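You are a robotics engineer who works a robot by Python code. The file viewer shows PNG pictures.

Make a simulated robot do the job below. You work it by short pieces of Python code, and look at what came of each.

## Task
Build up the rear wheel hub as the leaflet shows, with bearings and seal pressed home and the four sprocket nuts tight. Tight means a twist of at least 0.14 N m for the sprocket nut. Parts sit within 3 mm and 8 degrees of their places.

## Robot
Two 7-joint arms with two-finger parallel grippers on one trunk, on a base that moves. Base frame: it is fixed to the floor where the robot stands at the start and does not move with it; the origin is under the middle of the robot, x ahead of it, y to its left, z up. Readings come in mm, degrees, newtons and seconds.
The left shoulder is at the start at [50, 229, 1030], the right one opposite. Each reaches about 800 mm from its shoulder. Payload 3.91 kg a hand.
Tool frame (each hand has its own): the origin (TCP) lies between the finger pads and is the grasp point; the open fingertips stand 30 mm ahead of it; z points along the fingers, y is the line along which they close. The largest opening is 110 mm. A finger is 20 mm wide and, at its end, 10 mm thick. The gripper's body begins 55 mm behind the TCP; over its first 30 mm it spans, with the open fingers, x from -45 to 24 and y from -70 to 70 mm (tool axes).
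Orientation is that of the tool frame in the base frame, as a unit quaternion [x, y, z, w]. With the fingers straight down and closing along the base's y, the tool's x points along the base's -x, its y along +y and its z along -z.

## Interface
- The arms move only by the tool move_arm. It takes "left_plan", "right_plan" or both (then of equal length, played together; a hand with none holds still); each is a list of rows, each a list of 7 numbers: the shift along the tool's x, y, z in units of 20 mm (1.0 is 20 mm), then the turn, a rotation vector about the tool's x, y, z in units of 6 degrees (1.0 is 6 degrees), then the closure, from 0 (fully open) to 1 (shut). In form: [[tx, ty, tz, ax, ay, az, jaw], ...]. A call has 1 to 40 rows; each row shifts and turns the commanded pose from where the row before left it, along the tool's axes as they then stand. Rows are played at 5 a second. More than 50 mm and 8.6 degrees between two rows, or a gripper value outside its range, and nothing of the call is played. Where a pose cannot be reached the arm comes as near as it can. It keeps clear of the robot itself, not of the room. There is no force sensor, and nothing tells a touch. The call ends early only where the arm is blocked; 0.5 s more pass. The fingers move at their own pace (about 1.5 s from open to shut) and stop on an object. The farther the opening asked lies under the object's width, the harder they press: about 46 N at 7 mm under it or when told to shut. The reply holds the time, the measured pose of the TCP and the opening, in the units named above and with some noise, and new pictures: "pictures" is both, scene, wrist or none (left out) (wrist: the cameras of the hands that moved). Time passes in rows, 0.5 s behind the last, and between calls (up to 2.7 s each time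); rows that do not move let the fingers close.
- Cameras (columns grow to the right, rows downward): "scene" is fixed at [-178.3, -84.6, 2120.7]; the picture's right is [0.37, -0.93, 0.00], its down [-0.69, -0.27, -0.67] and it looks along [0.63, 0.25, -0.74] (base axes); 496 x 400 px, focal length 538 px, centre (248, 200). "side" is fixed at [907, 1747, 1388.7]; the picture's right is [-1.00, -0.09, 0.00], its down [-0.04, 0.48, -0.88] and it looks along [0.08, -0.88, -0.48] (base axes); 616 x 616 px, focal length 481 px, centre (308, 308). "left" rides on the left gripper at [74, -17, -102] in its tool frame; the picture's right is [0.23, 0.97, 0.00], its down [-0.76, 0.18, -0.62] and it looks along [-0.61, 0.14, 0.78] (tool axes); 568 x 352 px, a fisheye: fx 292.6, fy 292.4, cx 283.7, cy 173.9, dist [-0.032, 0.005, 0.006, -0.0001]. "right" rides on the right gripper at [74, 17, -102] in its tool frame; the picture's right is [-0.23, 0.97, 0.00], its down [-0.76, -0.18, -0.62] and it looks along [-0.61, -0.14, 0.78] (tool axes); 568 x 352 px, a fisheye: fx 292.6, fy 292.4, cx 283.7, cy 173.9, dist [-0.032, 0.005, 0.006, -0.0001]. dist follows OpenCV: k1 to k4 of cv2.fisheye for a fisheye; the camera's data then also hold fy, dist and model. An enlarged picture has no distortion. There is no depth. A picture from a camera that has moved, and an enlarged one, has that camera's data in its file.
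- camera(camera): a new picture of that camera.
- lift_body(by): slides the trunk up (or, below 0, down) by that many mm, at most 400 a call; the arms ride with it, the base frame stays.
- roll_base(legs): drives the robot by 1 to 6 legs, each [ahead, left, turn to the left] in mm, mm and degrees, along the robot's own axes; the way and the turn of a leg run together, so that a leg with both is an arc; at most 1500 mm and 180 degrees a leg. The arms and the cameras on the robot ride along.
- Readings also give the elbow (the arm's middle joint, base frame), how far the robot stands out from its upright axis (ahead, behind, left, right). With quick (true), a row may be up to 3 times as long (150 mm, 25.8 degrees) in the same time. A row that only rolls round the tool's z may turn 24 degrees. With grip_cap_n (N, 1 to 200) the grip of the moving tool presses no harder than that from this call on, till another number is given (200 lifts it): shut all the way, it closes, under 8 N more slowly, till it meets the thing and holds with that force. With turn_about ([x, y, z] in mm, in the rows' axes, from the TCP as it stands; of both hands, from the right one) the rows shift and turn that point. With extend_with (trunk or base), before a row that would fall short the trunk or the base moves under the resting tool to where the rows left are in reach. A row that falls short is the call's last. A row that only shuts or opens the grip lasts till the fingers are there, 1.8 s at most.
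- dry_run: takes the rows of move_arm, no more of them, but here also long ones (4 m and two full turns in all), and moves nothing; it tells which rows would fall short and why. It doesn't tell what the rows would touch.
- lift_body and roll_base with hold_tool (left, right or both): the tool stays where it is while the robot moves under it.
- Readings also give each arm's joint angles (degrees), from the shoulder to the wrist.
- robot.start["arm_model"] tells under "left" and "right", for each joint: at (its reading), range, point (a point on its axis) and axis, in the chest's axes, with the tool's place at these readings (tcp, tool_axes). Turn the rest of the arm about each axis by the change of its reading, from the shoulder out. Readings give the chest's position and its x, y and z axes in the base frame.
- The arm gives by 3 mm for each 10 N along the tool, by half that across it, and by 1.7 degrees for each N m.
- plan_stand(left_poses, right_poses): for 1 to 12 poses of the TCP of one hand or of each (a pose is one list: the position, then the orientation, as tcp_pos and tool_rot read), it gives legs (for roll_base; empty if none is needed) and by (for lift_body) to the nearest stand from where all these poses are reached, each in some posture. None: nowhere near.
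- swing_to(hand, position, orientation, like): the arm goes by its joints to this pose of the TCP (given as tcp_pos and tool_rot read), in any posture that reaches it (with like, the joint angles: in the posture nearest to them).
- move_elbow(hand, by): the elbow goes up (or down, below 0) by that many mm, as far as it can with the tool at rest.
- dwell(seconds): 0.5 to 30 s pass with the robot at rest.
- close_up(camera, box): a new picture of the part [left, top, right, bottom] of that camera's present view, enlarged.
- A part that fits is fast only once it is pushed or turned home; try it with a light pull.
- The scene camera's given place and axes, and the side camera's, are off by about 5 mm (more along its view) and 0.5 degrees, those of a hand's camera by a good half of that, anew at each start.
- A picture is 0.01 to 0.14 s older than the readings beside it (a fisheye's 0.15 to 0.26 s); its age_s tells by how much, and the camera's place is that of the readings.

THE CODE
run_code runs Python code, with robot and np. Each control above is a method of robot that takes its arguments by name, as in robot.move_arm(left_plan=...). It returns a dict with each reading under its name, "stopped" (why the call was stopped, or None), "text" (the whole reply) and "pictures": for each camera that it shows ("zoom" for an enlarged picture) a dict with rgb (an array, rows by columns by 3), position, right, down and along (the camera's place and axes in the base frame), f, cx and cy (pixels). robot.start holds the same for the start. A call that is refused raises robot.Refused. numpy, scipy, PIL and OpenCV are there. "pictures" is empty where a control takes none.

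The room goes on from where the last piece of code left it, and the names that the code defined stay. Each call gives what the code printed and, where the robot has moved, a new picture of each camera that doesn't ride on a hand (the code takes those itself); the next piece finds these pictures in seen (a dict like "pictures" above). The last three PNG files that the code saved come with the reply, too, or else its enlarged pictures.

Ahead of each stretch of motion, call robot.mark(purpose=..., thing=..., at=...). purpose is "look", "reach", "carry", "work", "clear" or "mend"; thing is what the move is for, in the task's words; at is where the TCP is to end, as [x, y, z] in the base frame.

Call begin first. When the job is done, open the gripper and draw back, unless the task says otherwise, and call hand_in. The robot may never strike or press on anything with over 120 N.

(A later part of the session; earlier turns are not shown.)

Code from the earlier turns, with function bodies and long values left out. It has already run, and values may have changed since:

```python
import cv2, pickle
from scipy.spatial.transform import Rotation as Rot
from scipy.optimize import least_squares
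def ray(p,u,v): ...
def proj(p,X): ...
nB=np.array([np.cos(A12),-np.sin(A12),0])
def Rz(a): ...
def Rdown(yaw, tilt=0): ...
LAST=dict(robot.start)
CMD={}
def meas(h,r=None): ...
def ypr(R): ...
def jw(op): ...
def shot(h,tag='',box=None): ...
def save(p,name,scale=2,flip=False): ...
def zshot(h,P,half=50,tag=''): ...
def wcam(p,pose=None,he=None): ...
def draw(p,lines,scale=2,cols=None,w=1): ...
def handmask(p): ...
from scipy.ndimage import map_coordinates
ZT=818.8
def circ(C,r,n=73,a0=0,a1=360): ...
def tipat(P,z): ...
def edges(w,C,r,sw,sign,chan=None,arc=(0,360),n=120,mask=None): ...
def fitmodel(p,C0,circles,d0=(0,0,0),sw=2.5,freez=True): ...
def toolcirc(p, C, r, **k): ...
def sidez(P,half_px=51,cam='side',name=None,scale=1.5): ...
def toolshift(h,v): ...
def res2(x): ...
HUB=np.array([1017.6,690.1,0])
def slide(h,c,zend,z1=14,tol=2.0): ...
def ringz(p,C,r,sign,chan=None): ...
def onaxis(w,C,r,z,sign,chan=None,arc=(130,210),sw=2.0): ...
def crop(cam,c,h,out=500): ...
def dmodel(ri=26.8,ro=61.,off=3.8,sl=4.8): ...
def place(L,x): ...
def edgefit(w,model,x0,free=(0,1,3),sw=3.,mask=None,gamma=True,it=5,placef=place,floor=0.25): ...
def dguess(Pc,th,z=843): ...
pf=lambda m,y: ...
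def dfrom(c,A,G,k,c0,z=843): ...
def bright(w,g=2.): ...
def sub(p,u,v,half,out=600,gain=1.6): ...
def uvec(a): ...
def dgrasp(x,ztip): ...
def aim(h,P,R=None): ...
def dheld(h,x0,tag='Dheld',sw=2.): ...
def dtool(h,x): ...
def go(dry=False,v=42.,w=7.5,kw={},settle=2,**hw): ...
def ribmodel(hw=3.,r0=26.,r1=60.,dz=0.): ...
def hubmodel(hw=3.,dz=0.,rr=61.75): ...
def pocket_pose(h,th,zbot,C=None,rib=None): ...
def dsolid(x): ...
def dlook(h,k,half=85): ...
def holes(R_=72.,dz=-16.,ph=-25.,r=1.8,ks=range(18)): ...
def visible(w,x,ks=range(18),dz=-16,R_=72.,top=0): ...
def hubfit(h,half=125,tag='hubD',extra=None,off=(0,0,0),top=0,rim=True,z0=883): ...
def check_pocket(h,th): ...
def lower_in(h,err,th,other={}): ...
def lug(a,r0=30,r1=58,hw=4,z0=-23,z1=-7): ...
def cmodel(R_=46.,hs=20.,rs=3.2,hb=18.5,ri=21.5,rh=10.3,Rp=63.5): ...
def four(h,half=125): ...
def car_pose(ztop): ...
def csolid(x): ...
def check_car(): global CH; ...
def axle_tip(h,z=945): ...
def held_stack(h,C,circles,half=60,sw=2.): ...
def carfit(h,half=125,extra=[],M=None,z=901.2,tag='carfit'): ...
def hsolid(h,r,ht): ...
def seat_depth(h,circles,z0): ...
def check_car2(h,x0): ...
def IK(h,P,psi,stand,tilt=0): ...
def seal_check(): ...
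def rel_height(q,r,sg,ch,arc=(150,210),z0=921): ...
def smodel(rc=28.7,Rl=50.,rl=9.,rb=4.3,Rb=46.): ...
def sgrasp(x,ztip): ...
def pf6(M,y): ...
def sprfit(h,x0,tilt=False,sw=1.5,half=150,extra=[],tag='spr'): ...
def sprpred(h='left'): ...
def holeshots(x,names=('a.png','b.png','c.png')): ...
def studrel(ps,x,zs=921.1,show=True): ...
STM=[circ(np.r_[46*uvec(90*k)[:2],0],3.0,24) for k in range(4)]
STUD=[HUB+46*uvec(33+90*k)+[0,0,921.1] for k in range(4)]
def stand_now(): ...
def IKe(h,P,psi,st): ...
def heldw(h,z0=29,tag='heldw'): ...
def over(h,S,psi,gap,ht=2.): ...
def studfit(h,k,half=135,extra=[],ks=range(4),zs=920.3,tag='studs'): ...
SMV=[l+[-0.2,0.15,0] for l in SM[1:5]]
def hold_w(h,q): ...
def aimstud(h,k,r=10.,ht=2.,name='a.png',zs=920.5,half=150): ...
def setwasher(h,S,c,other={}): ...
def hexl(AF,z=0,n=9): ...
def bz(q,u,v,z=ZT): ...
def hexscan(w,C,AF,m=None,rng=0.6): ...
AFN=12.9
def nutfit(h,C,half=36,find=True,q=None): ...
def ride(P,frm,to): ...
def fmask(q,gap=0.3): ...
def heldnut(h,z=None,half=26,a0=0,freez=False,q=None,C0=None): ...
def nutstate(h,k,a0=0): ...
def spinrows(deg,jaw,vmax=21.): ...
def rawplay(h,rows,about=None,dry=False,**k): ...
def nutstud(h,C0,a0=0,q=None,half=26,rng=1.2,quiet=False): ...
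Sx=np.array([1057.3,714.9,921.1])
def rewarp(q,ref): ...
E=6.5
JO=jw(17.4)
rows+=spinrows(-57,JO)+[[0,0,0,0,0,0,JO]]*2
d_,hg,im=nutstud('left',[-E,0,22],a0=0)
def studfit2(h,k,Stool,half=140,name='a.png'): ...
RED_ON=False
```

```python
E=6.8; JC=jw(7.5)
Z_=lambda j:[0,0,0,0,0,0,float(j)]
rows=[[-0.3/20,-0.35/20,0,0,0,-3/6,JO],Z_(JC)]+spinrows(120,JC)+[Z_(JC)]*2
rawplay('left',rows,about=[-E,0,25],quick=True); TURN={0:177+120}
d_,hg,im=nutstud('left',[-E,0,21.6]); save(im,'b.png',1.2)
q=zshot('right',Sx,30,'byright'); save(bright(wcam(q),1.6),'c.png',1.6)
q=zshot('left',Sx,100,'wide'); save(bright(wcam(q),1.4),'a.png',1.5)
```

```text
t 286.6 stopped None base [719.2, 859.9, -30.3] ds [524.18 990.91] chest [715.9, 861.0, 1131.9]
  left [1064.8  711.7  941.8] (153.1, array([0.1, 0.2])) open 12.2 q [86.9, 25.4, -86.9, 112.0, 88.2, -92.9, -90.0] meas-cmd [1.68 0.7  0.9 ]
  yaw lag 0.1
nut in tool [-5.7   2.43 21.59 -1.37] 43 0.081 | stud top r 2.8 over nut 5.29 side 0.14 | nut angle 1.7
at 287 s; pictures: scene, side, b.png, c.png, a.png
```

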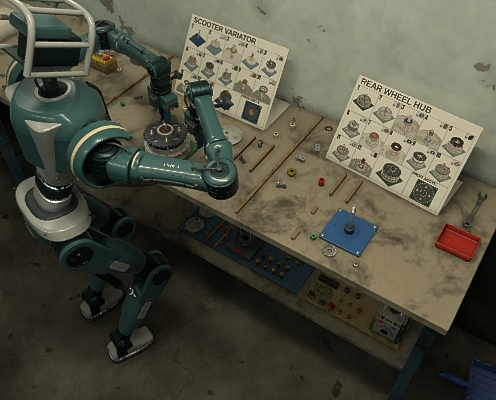

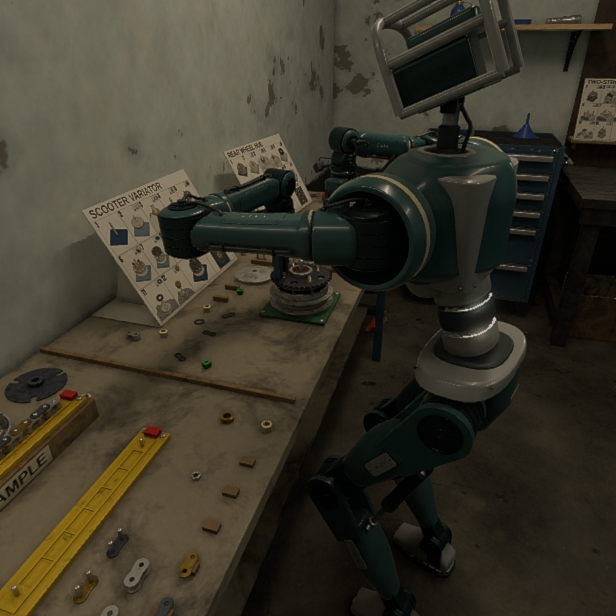

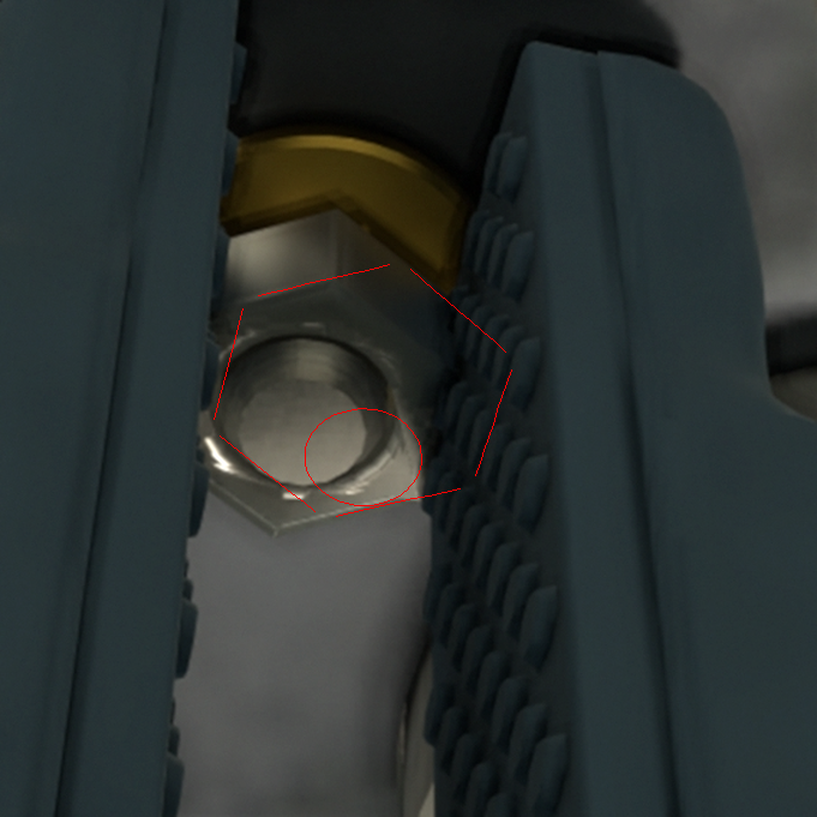

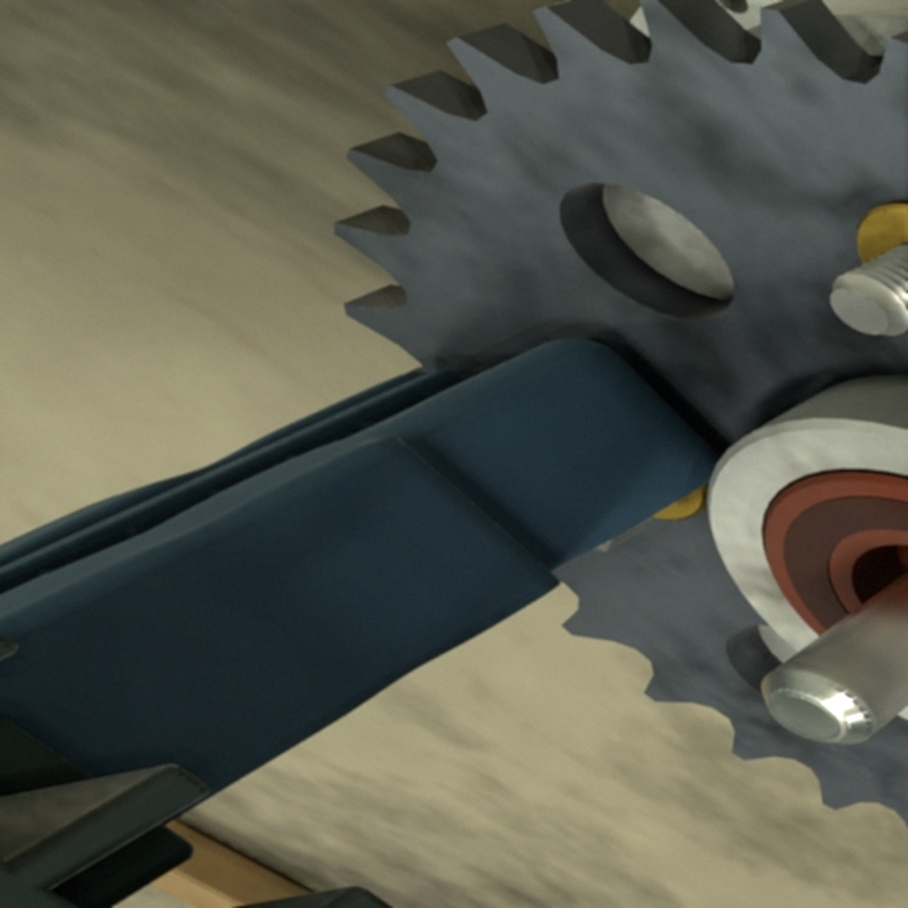

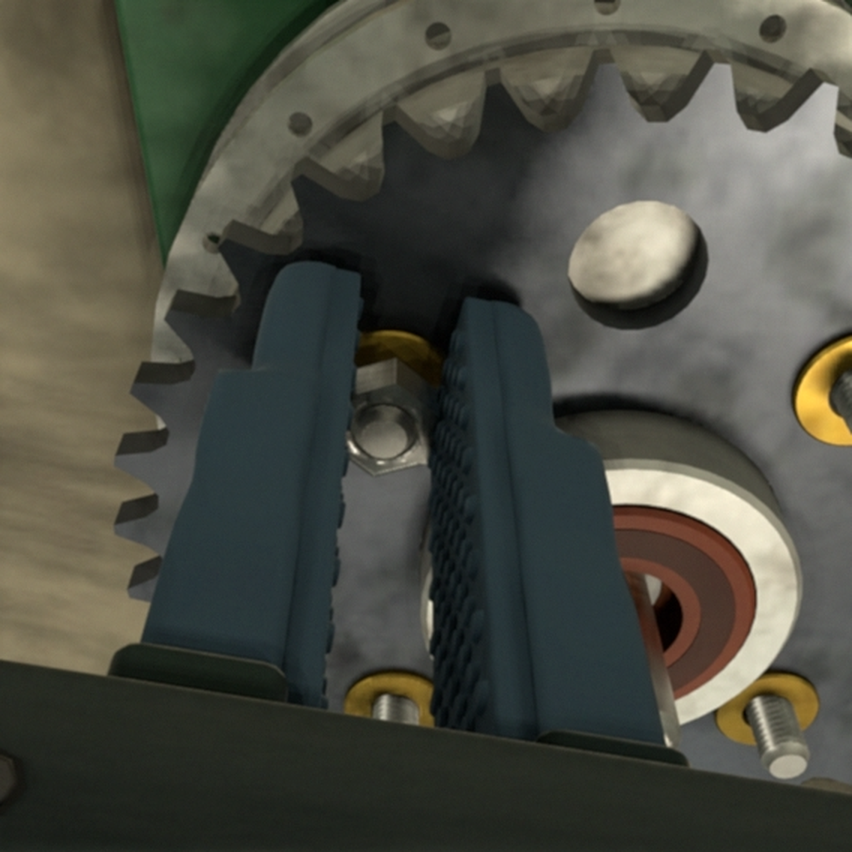

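```python
def back(deg=120): return [Z_(JO)]+spinrows(-deg,JO,23)+[Z_(JO)]
def fwd(deg=120,j=None): j=JC if j is None else j; return [Z_(j)]+spinrows(deg,j,23)+[Z_(j)]
print(len(back()),len(fwd()),np.round(np.array(fwd())[:,5]*6,1))
ims=[]
rawplay('left',back()+fwd()+back()+[Z_(JO)],about=[-E,0,25],quick=True); TURN[0]+=120
d_,hg,im=nutstud('left',[-E,0,21.8]); ims.append(im)
for i in range(2):
    if abs(d_[3])>8 or abs(d_[1])>1.2: break
    rawplay('left',(fwd()+back())*2+[Z_(JO)],about=[-E,0,25],quick=True); TURN[0]+=240
    d_,hg,im=nutstud('left',[-E,0,22.5]); ims.append(im); print('turned',TURN[0])
save(np.hstack(ims),'b.png',0.9)
st,xp=studfit2('left',0,[-E,0,19.8])
```

```text
9 9 [ 0.   8.3 20.7 20.7 20.7 20.7 20.7  8.3  0. ]
t 293.0 stopped None base [719.2, 859.8, -30.3] ds [524.2  990.82] chest [715.7, 860.9, 1132.2]
  left [1056.7  721.4  940.4] (-86.9, array([ 0.2, -0.2])) open 17.0 q [84.9, 26.7, -84.9, 115.2, 86.7, -94.5, 31.6] meas-cmd [-0.01  0.53 -0.5 ]
  yaw lag 0.1
nut in tool [-6.42 -0.02 21.8   0.55] 103 0.036 | stud top r 3.026 over nut 2.17 side -0.05 | nut angle 3.6
t 301.6 stopped None base [719.2, 859.8, -30.3] ds [524.2  990.82] chest [715.7, 860.8, 1129.9]
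  left [1056.3  721.2  940.9] (-86.8, array([ 0.1, -0.1])) open 16.9 q [85.8, 26.6, -85.3, 115.0, 87.7, -94.2, 31.6] meas-cmd [-0.41  0.33  0.  ]
  yaw lag 0.2
nut in tool [-5.71  0.13 22.5  -0.04] 102 0.025 | stud top r 3.021 over nut 2.95 side -0.04 | nut angle 3.2
turned 657
t 310.2 stopped None base [719.2, 859.8, -30.3] ds [524.2  990.82] chest [714.9, 862.5, 1135.1]
  left [1056.3  721.   940.2] (-87.0, array([ 0.2, -0.1])) open 17.0 q [85.1, 26.6, -85.5, 115.1, 86.8, -94.0, 31.5] meas-cmd [-0.41  0.13 -0.7 ]
  yaw lag 0.0
nut in tool [-6.21  0.45 22.5  -0.6 ] 99 0.02 | stud top r 3.035 over nut 3.76 side -0.04 | nut angle 2.4
turned 897
pattern [1018.36  689.91  920.72   32.01] 127 0.07 stud in tool [-6.72  0.63 19.49]
at 310 s; pictures: scene, side, b.png, a.png
```

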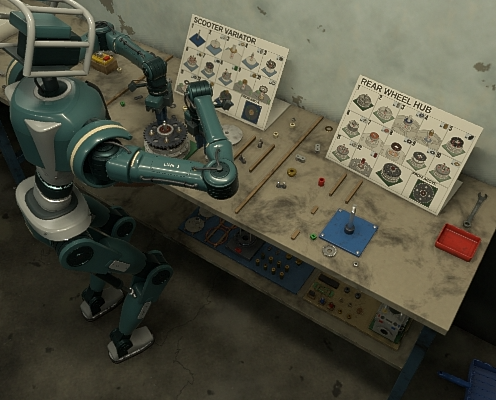

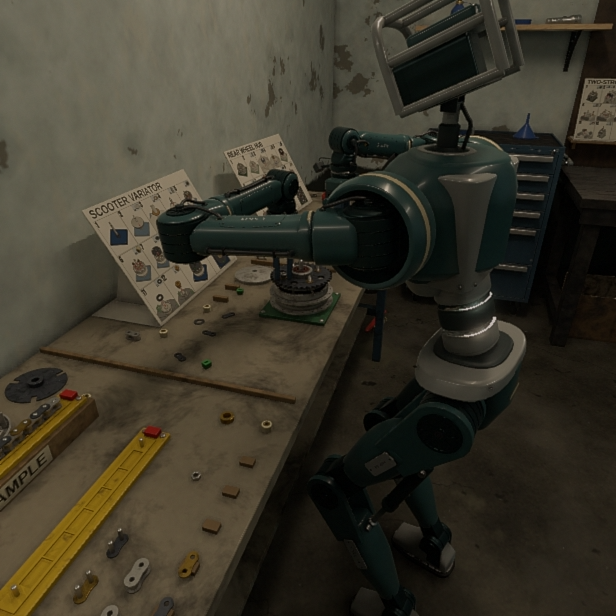

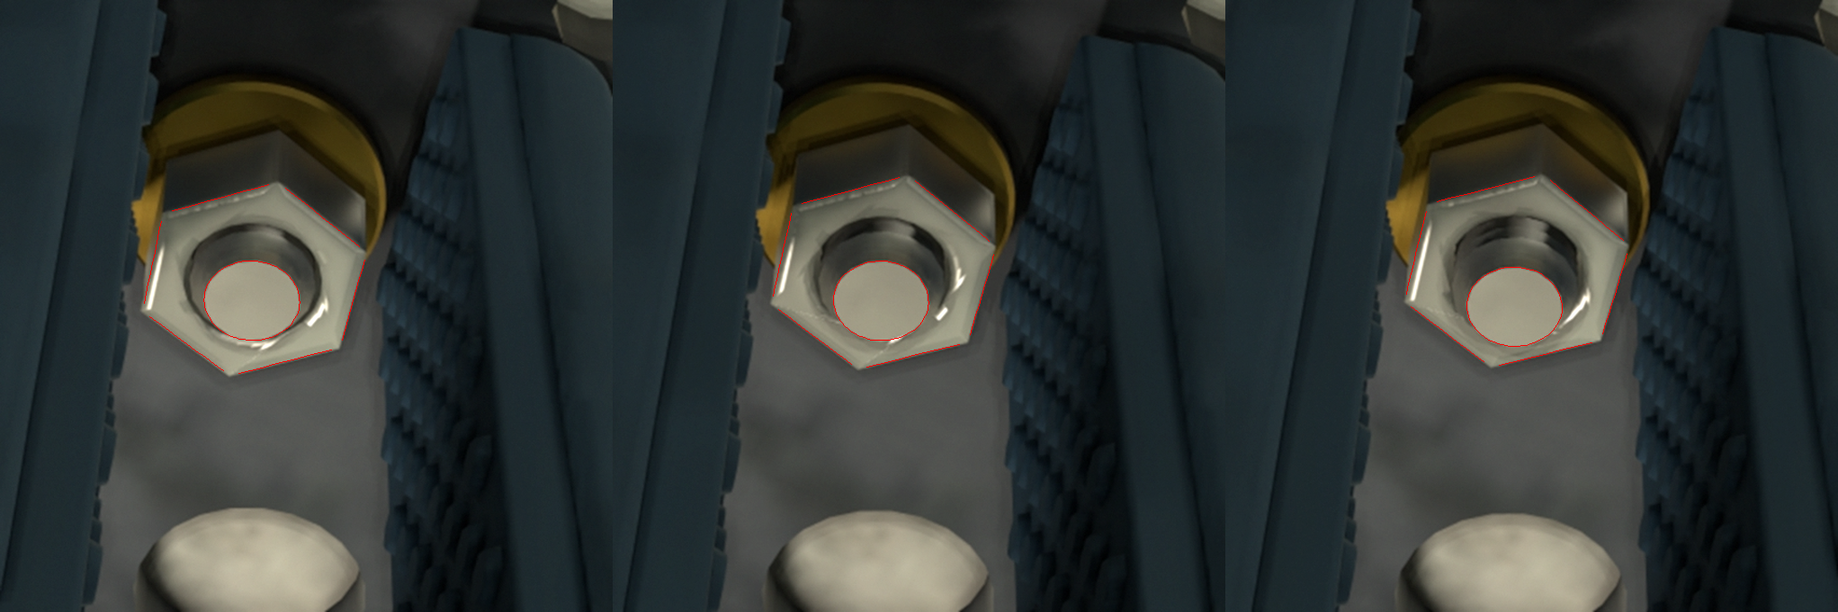

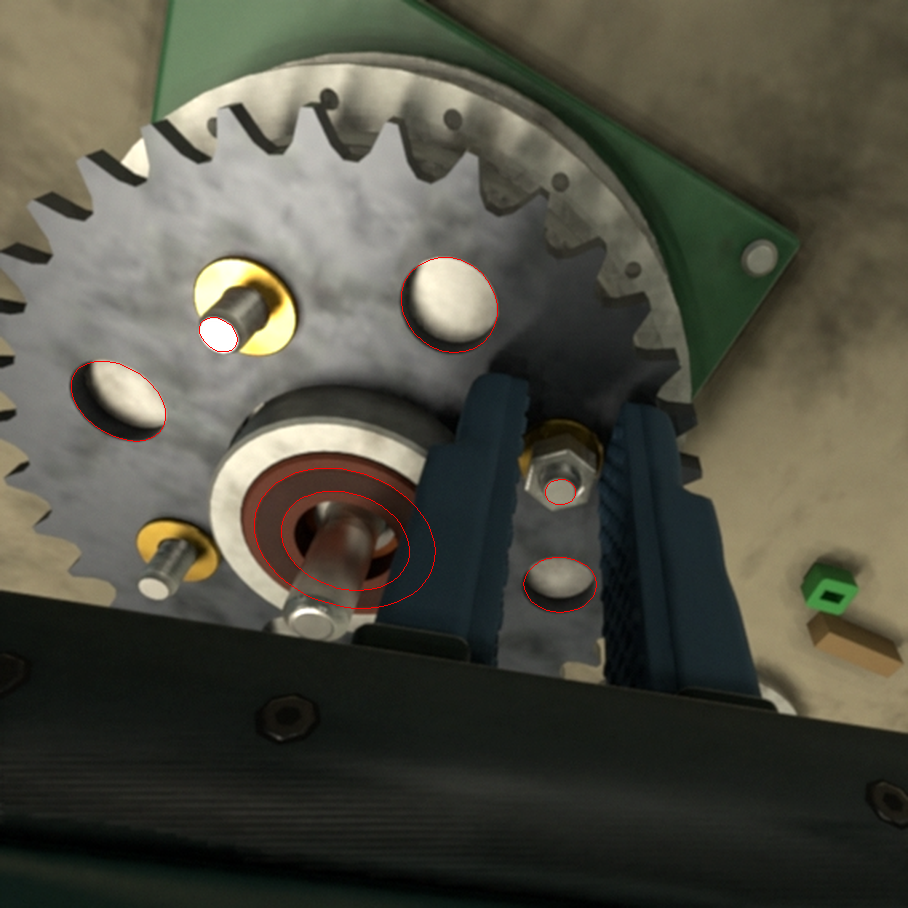

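```python
ims=[]
pre=[[0,0.5/20,0,0,0,0,JO]]
for i in range(2):
    rawplay('left',pre+(fwd()+back())*2+[Z_(JO)],about=[-E,0,25],quick=True); TURN[0]+=240; pre=[]
    d_,hg0,im=nutstud('left',[-E,0,24.]); ims.append(im); print('turned',TURN[0])
    if abs(d_[3])>8 or abs(d_[1])>1.2 or hg0-hg<0.6: break
    hg=hg0
save(np.hstack(ims),'b.png',1.1)
st,xp=studfit2('left',0,[-E,0,19.6])
xh_,p_=hubfit('left',rim=False,extra=[circ(HUB+[0,0,906],77),circ(HUB+[0,0,900],77)])
```

```text
t 318.7 stopped None base [719.2, 859.8, -30.3] ds [524.2  990.82] chest [716.4, 861.5, 1130.8]
  left [1057.1  721.7  940.6] (-86.7, array([ 0.2, -0.2])) open 16.9 q [85.1, 26.9, -84.9, 115.2, 87.1, -94.4, 31.7] meas-cmd [-0.1  0.8 -0.3]
  yaw lag 0.3
nut in tool [-6.39 -0.77 24.   -0.04] 88 0.015 | stud top r 3.055 over nut 4.6 side -0.05 | nut angle 3.3
turned 1137
t 327.3 stopped None base [719.2, 859.8, -30.3] ds [524.2  990.82] chest [715.5, 861.0, 1132.8]
  left [1056.7  721.4  940.6] (-87.0, array([0., 0.])) open 16.9 q [85.0, 26.7, -85.1, 114.9, 87.2, -94.3, 31.5] meas-cmd [-0.5  0.5 -0.3]
  yaw lag 0.0
nut in tool [-5.54 -0.05 24.   -0.06] 102 0.021 | stud top r 3.069 over nut 5.41 side -0.03 | nut angle 2.9
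turned 1377
pattern [1018.13  690.64  920.7    31.92] 133 0.064 stud in tool [-6.45  0.14 19.9 ]
hub [1021.38  693.66  879.05   32.97] 41 0.16
at 327 s; pictures: scene, side, b.png, a.png
```

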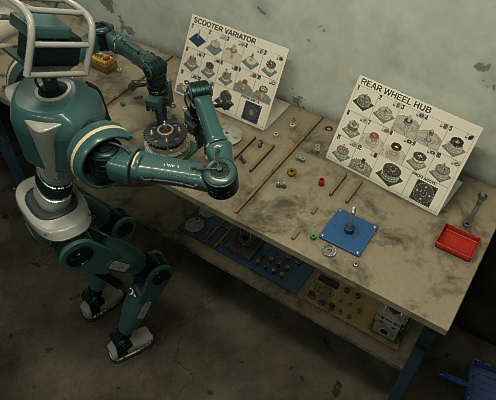

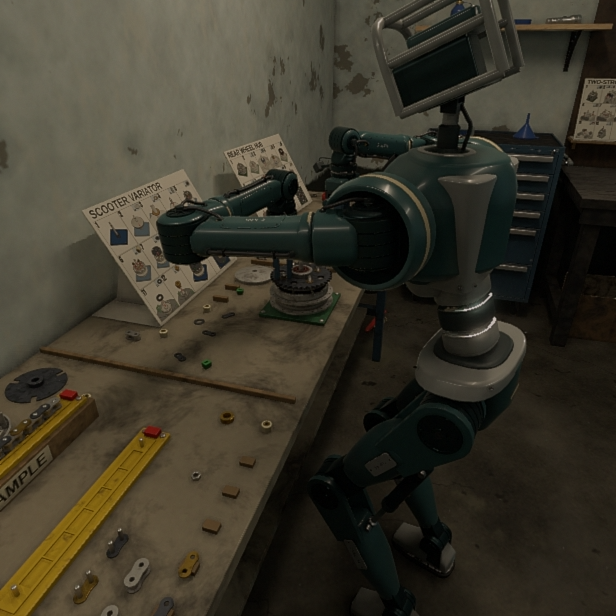

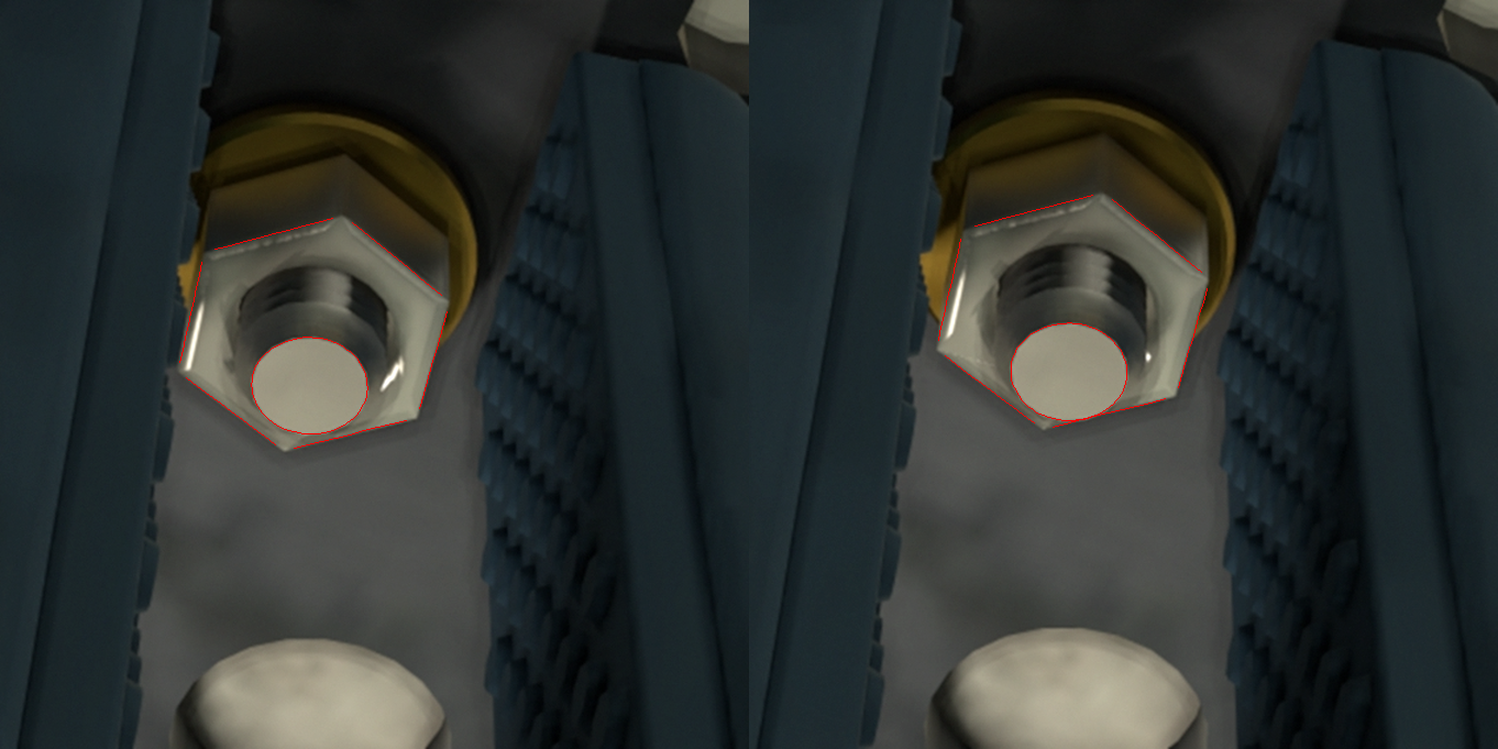

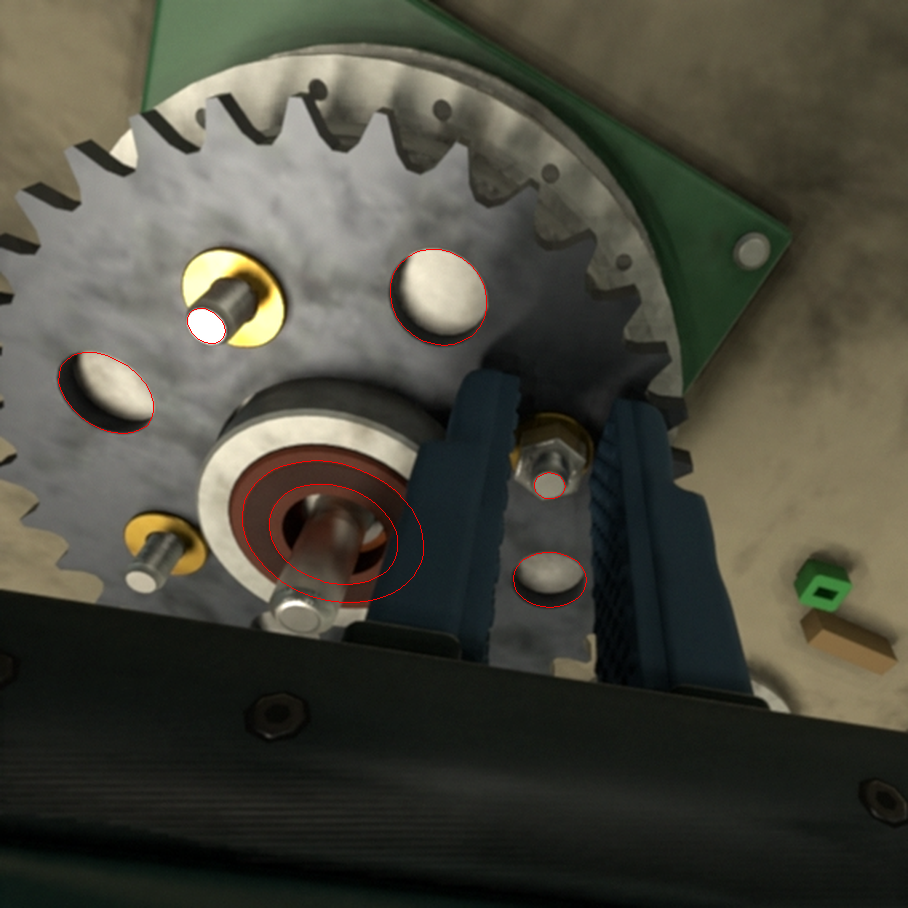

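```python
def nutangle(h,C0,half=26):
    """angle of the nut's flats against the pads (+ = the nut lags a clockwise turn)"""
    P,R=meas(h); C=P+R@np.array(C0,float); q=zshot(h,C,half,'nutangle'); w=wcam(q); m=fmask(q); psi=ypr(R)[0]
    g=cv2.GaussianBlur(np.log(w['rgb'].mean(2)+8).astype(np.float32),(0,0),1.5); gy,gx=np.gradient(g); best=(-1,)
    HL=hexl(AFN,n=12); HL=HL
    for dx in np.arange(-1.8,1.81,0.2):
        for dy in(-0.3,0,0.3):
            c=C+R@np.array([dx,dy,0])
            for a in np.arange(-30,30,2.):
                Ls=np.array(place(HL,np.r_[c,psi+90+a])); uv=proj(w,Ls.reshape(-1,3)).reshape(6,12,2); tt=uv[:,-1]-uv[:,0]; tt/=np.linalg.norm(tt,axis=1)[:,None]
                v=np.abs(map_coordinates(gx,[uv[...,1],uv[...,0]],order=1)*tt[:,1:]-map_coordinates(gy,[uv[...,1],uv[...,0]],order=1)*tt[:,:1])
                s=np.sqrt(v*(m[np.clip(uv[...,1],0,m.shape[0]-1).astype(int),np.clip(uv[...,0],0,m.shape[1]-1).astype(int)]==0)).sum()
                if s>best[0]: best=(s,c,a)
    x,n,e=edgefit(w,hexl(AFN,n=20),np.r_[best[1],psi+90+best[2]],free=(0,1,3),sw=0.3,mask=m,floor=0.1)
    d=np.r_[R.T@(x[:3]-P),(x[3]-psi-90+30)%60-30]; print('nut in tool',d,n,e,'nut angle',round(x[3]%60,1),'opening',LAST[h+'_opening'])
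    return d,draw(bright(w,1.5),place(hexl(AFN),x),1.2)
rawplay('left',[Z_(1.0)]+spinrows(80,1.0,14)+[Z_(1.0)]*2,about=[-6.6,0,25],quick=True); TURN[0]+=80
d_,im=nutangle('left',[-6.6,0,25.5]); save(im,'b.png',1.3)
```

```text
t 329.7 stopped None base [719.2, 859.8, -30.3] ds [524.2  990.82] chest [715.0, 861.9, 1133.9]
  left [1064.9  716.9  942.3] (-166.2, array([-0.1,  0.1])) open 12.1 q [85.5, 26.4, -85.7, 113.0, 87.3, -93.7, -49.6] meas-cmd [0.92 1.11 1.4 ]
  yaw lag 0.8
nut in tool [-7.2  -0.38 25.5   3.03] 48 0.036 nut angle 46.8 opening 12.1
at 330 s; pictures: scene, side, b.png
```

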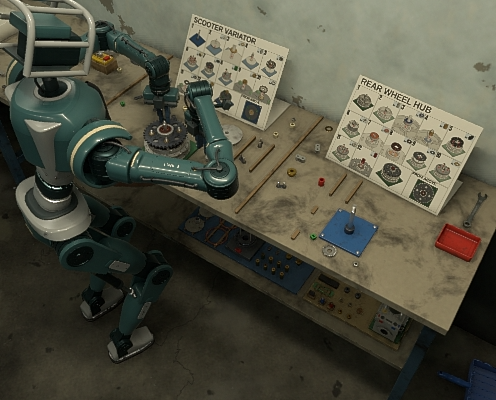

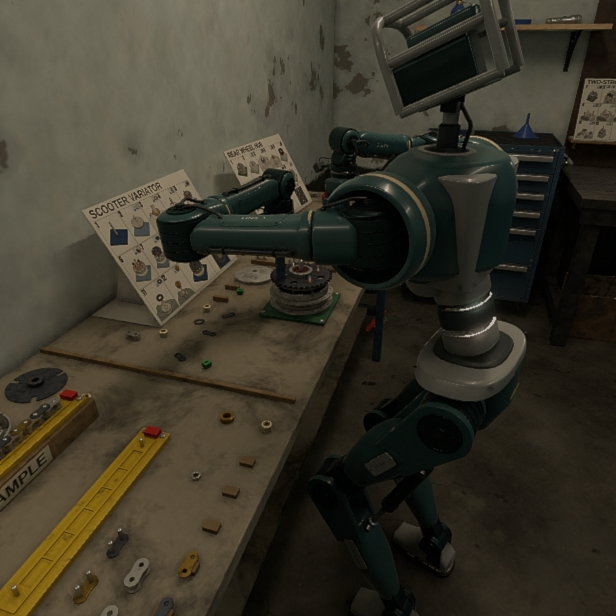

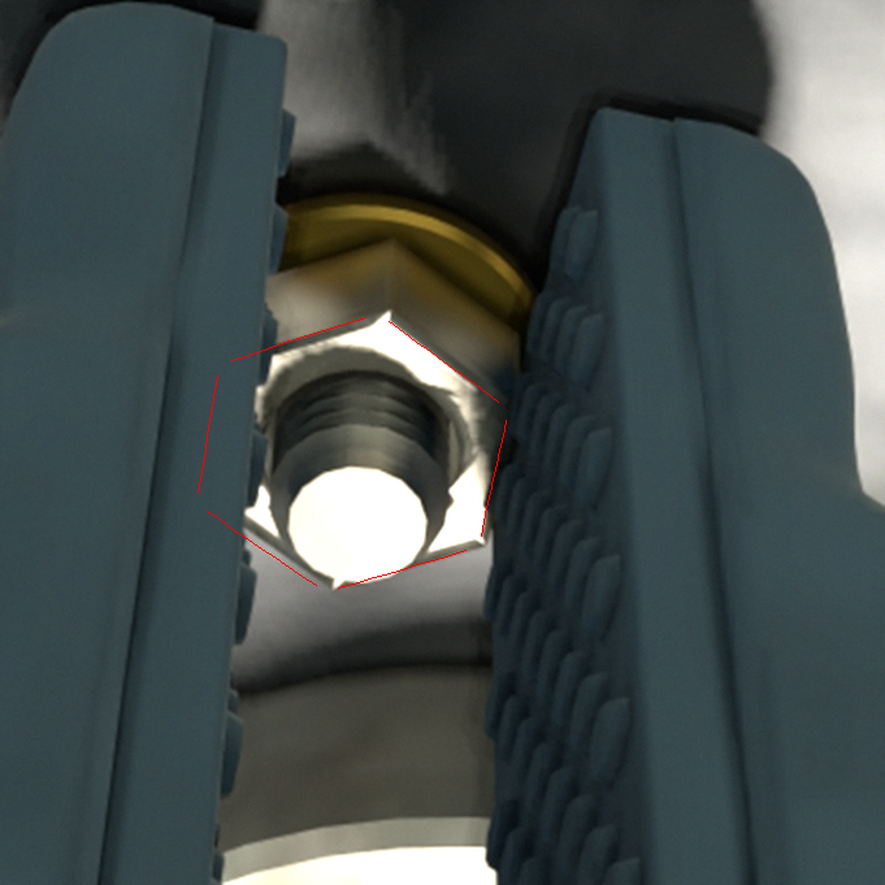

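```python
rawplay('left',[[0,0,0,0,0,a/6,1.0] for a in(4,6,4,0,0)],about=[-6.8,0,25]); TURN[0]+=14
d_,im=nutangle('left',[-6.8,0,25.5]); save(im,'b.png',1.3)
print(LAST['left_joint angles'])
```

```text
t 330.8 stopped None base [719.2, 859.8, -30.3] ds [524.2  990.82] chest [714.6, 862.2, 1129.9]
  left [1065.5  714.5  941.8] (179.4, array([-0. , -0.2])) open 12.5 q [87.0, 26.2, -86.6, 112.6, 88.3, -92.9, -63.9] meas-cmd [1.35 0.35 0.9 ]
  yaw lag 0.4
nut in tool [-7.53 -0.35 25.5  14.62] 45 0.05 nut angle 44.0 opening 12.5
[87.0, 26.2, -86.6, 112.6, 88.3, -92.9, -63.9]
at 331 s; pictures: scene, side, b.png
```

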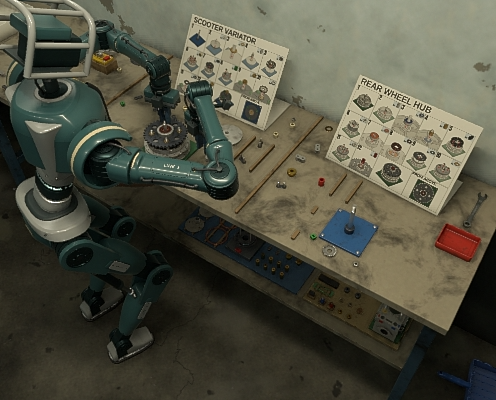

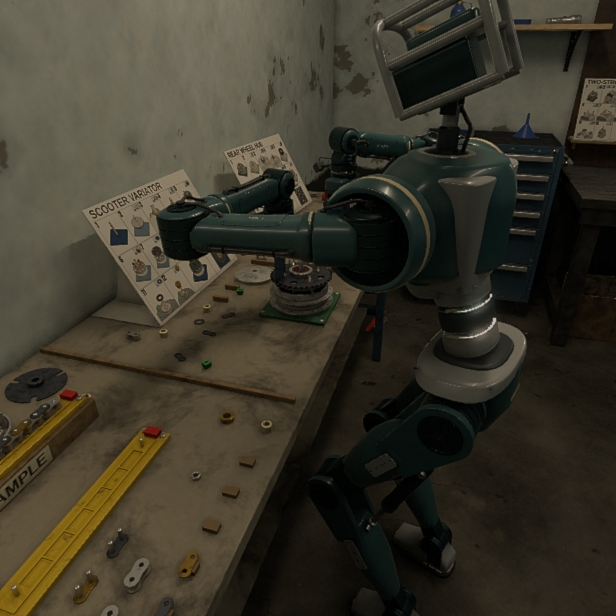

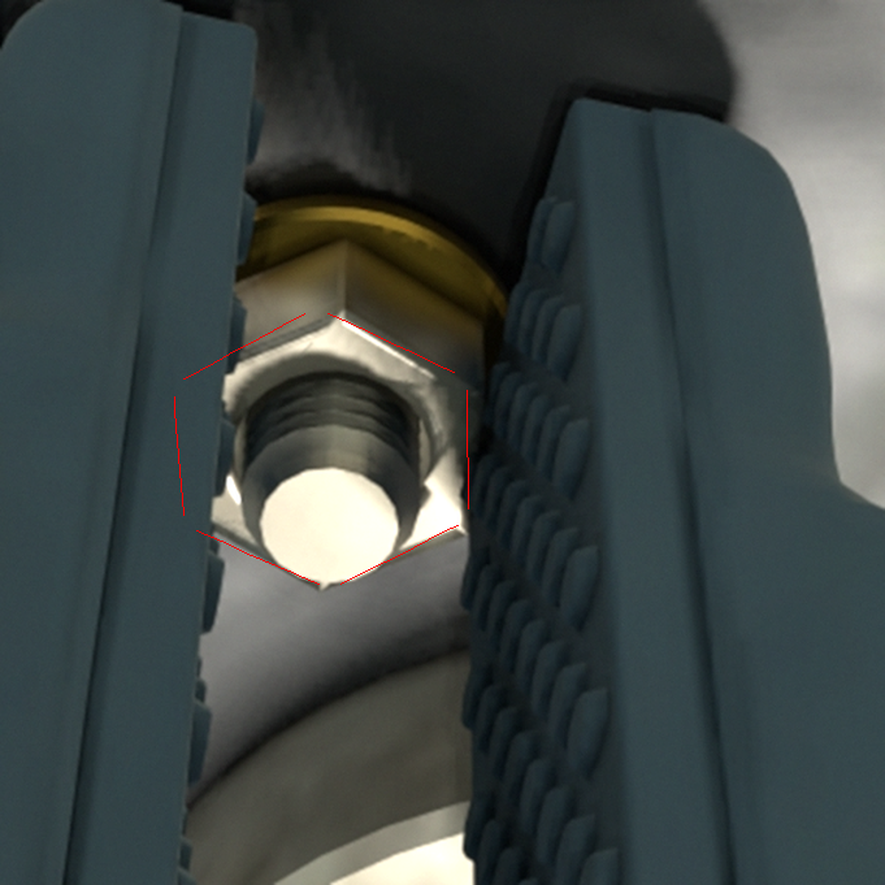

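```python
rawplay('left',[[0,0,0,0,0,a/6,1.0] for a in(5,5,0,0)],about=[-6.8,0,25]); TURN[0]+=10
d_,im=nutangle('left',[-6.8,0,25.5])
def wide(h):
    return [shot(h,'wide',b) for b in([40.,5.,290.,160.],[280.,5.,530.,160.])]
A=wide('left'); qa=LAST['left_joint angles']
rawplay('left',[Z_(JO),Z_(JO)])
B=wide('left'); print(qa,LAST['left_joint angles'])
def depthpts(q,uv):
    w=wcam(q); out=[]
    for u,v in uv:
        o,d=ray(w,u,v); X=o+d*(906.5-o[2])/d[2]; r=np.linalg.norm(X[:2]-HUB[:2]); Y=o+d*(866-o[2])/d[2]; Zb=o+d*(ZT-o[2])/d[2]
        if 32<r<78 and min(np.linalg.norm(X[:2]-s[:2]) for s in STUD)>14: out.append(X)
        elif r>80 and np.linalg.norm(Zb[:2]-HUB[:2])>135 and Zb[:2]@nB[:2]>720 and Zb[:2]@nB[:2]<1120: out.append(Zb)
        else: out.append([np.nan]*3)
    return np.array(out)
def springback(A,B):
    Xs=[];Us=[];Qs=[];vis=[]
    for a,b in zip(A,B):
        ga,gb=[cv2.createCLAHE(3,(6,6)).apply(cv2.GaussianBlur(cv2.cvtColor(q['rgb'],cv2.COLOR_RGB2GRAY),(0,0),1.2)) for q in(a,b)]
        m=(cv2.dilate(handmask(dict(a,opening=a['opening']+8)),np.ones((25,25),np.uint8))==0).astype(np.uint8)
        p0=cv2.goodFeaturesToTrack(ga,300,0.03,8,mask=m); p1,st_,_=cv2.calcOpticalFlowPyrLK(ga,gb,p0,None,winSize=(25,25),maxLevel=3); p2,_,_=cv2.calcOpticalFlowPyrLK(gb,ga,p1,None,winSize=(25,25),maxLevel=3)
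        ok=(st_[:,0]==1)&(np.linalg.norm((p2-p0)[:,0],axis=1)<0.3); X=depthpts(a,p0[ok,0]); g=~np.isnan(X[:,0]); Xs.append(X[g]);Us.append(p1[ok,0][g]);Qs.append(b)
        vis.append(draw(wcam(a),[x[None] for x in X[g]],1))
    P,R=A[0]['tcp']
    def f(z):
        pose=(P+R@z[:3],R@Rot.from_rotvec(np.radians(z[3:])).as_matrix()); return np.concatenate([(proj(wcam(q,pose=pose),X)-U).ravel() for q,X,U in zip(Qs,Xs,Us)])
    s=least_squares(f,np.zeros(6),loss='cauchy',f_scale=0.3); cov=np.linalg.inv(s.jac.T@s.jac)*(1.5*np.median(np.abs(s.fun)))**2
    print('spring-back in tool axes (mm, deg)',s.x,'+-',np.sqrt(np.diag(cov)),'n',[len(x) for x in Xs],'res',np.median(np.abs(s.fun)).round(3)); return s.x,np.hstack(vis)
sb,vis=springback(A,B); save(vis,'a.png',1.2)
d2,im2=nutangle('left',[-6.8,0,25.5]); save(np.hstack([im,im2]),'b.png',1.)
```

```text
t 331.7 stopped None base [719.3, 859.8, -30.3] ds [524.3  990.84] chest [715.1, 862.1, 1129.9]
  left [1065.1  713.3  942.1] (169.7, array([ 0.5, -0. ])) open 13.0 q [87.1, 25.9, -86.6, 112.5, 88.0, -93.1, -73.6] meas-cmd [1.07 0.33 1.2 ]
  yaw lag 0.7
nut in tool [-8.77 -0.61 25.5  20.04] 53 0.036 nut angle 39.7 opening 13.0
t 332.7 stopped None base [719.2, 859.8, -30.3] ds [524.2  990.82] chest [714.6, 862.2, 1129.9]
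  left [1064.9  714.2  941.8] (169.0, array([-0.3,  0.1])) open 17.0 q [86.9, 25.9, -86.5, 112.3, 88.6, -93.1, -74.4] meas-cmd [0.87 1.23 0.9 ]
  yaw lag 0.0
[87.1, 25.9, -86.6, 112.5, 88.0, -93.1, -73.6] [86.9, 25.9, -86.5, 112.3, 88.6, -93.1, -74.4]
spring-back in tool axes (mm, deg) [-1.6  -0.35 -0.11  0.16 -0.53  0.98] +- [0.03 0.02 0.05 0.01 0.01 0.01] n [23, 88] res 0.164
nut in tool [-6.84  0.24 25.5  18.58] 99 0.068 nut angle 37.6 opening 17.0
at 333 s; pictures: scene, side, a.png, b.png
```

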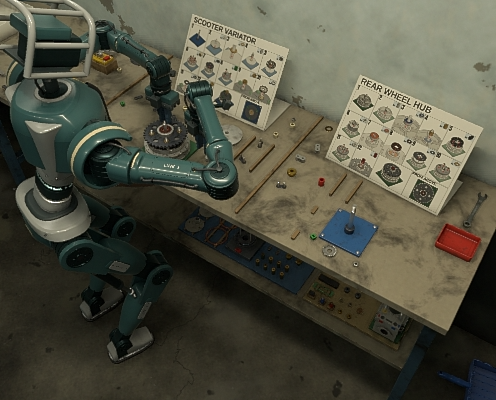

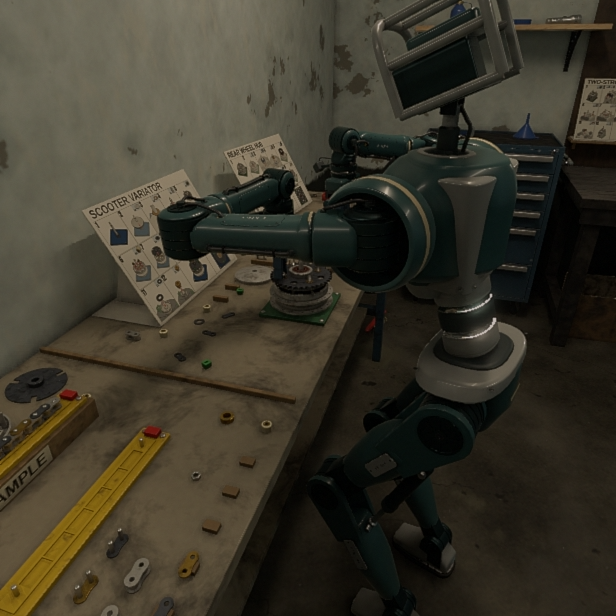

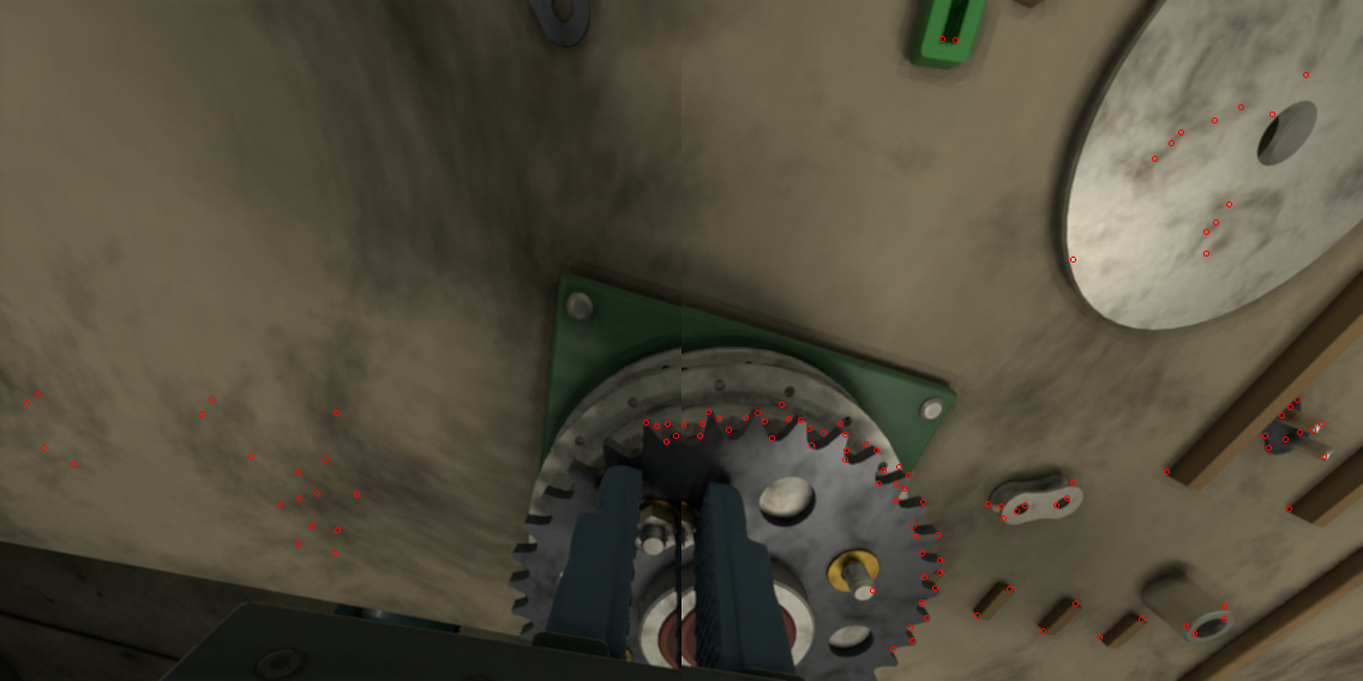

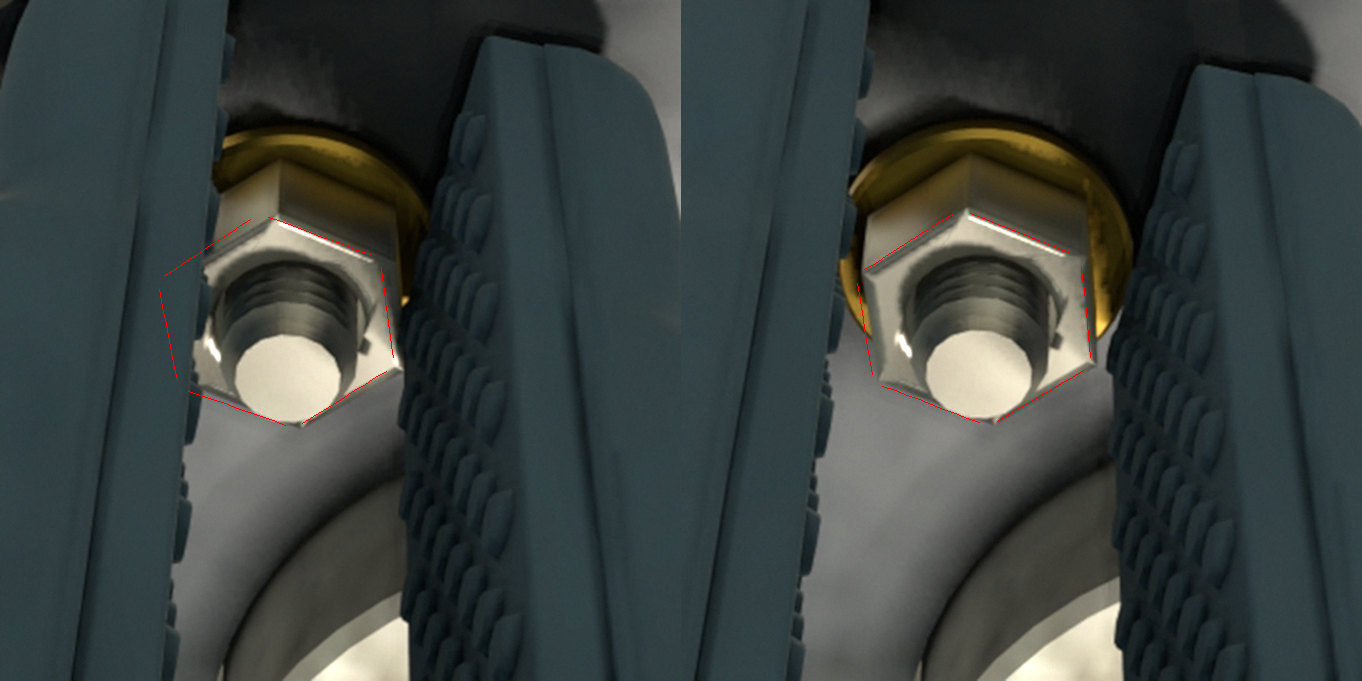

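```python
d_,hg,im=nutstud('left',[-6.8,0.2,25.5]); FINAL={0:(hg,37.6)}
robot.mark(purpose='clear',thing='sprocket nut',at=[1075,730,985])
PL,RL=CMD['left']
go(settle=0,left=[(PL+[0,0,14],None,None,8),(PL+[8,10,36],None,None,20)])
n1=np.array([1119.4,1250.3,825.3]); E=6.8
def grab(C,psi,e,ztip): return tipat(np.array(C)-Rdown(psi)@np.array([e,0,0]),ztip)
Pt=grab(n1,-49,E,ZT+20)
robot.mark(purpose='reach',thing='sprocket nut',at=list(map(float,Pt-[0,0,18])))
wl=[(np.array([1140,860,995.]),Rdown(-150),24),(np.array([1165,1080,965.]),Rdown(-90),None),(Pt+[6,-22,35],Rdown(-49),None),(Pt,None,None,20)]
r=go(dry=True,left=wl)
if 'every row is in reach' in r['text']:
    go(left=wl)
    xn,dn,im,q=nutfit('left',n1); save(im,'a.png',1.3)
    q=sidez(STUD[0],22); save(bright(q,2.2),'b.png',1.3)
```

```text
nut in tool [-6.73  0.42 25.5  13.28] 97 0.079 | stud top r 3.11 over nut 5.62 side 0.13 | nut angle 32.3
t 334.0 stopped None base [719.2, 859.8, -30.3] ds [524.2  990.82] chest [714.6, 862.2, 1129.9]
  left [1072.5  723.   977.8] (169.0, array([-0.3,  0. ])) open 17.0 q [90.0, 28.0, -83.0, 112.9, 93.1, -96.4, -75.6] meas-cmd [0.47 0.03 0.9 ]
every row is in reach
t 339.7 stopped None base [719.2, 859.8, -30.3] ds [524.2  990.82] chest [716.4, 861.9, 1132.4]
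  left [1124.  1245.8  868. ] (-48.9, array([-0.1,  0. ])) open 24.2 q [86.2, 128.4, -103.3, 121.0, 83.5, -74.9, -25.2] meas-cmd [ 0.14  0.63 -0.8 ]
nut [1120.88 1249.02  825.3    41.09] 72 0.065 in tool [ 4.4  -0.2  42.71 -0.01]
at 340 s; pictures: scene, side, a.png, b.png
```

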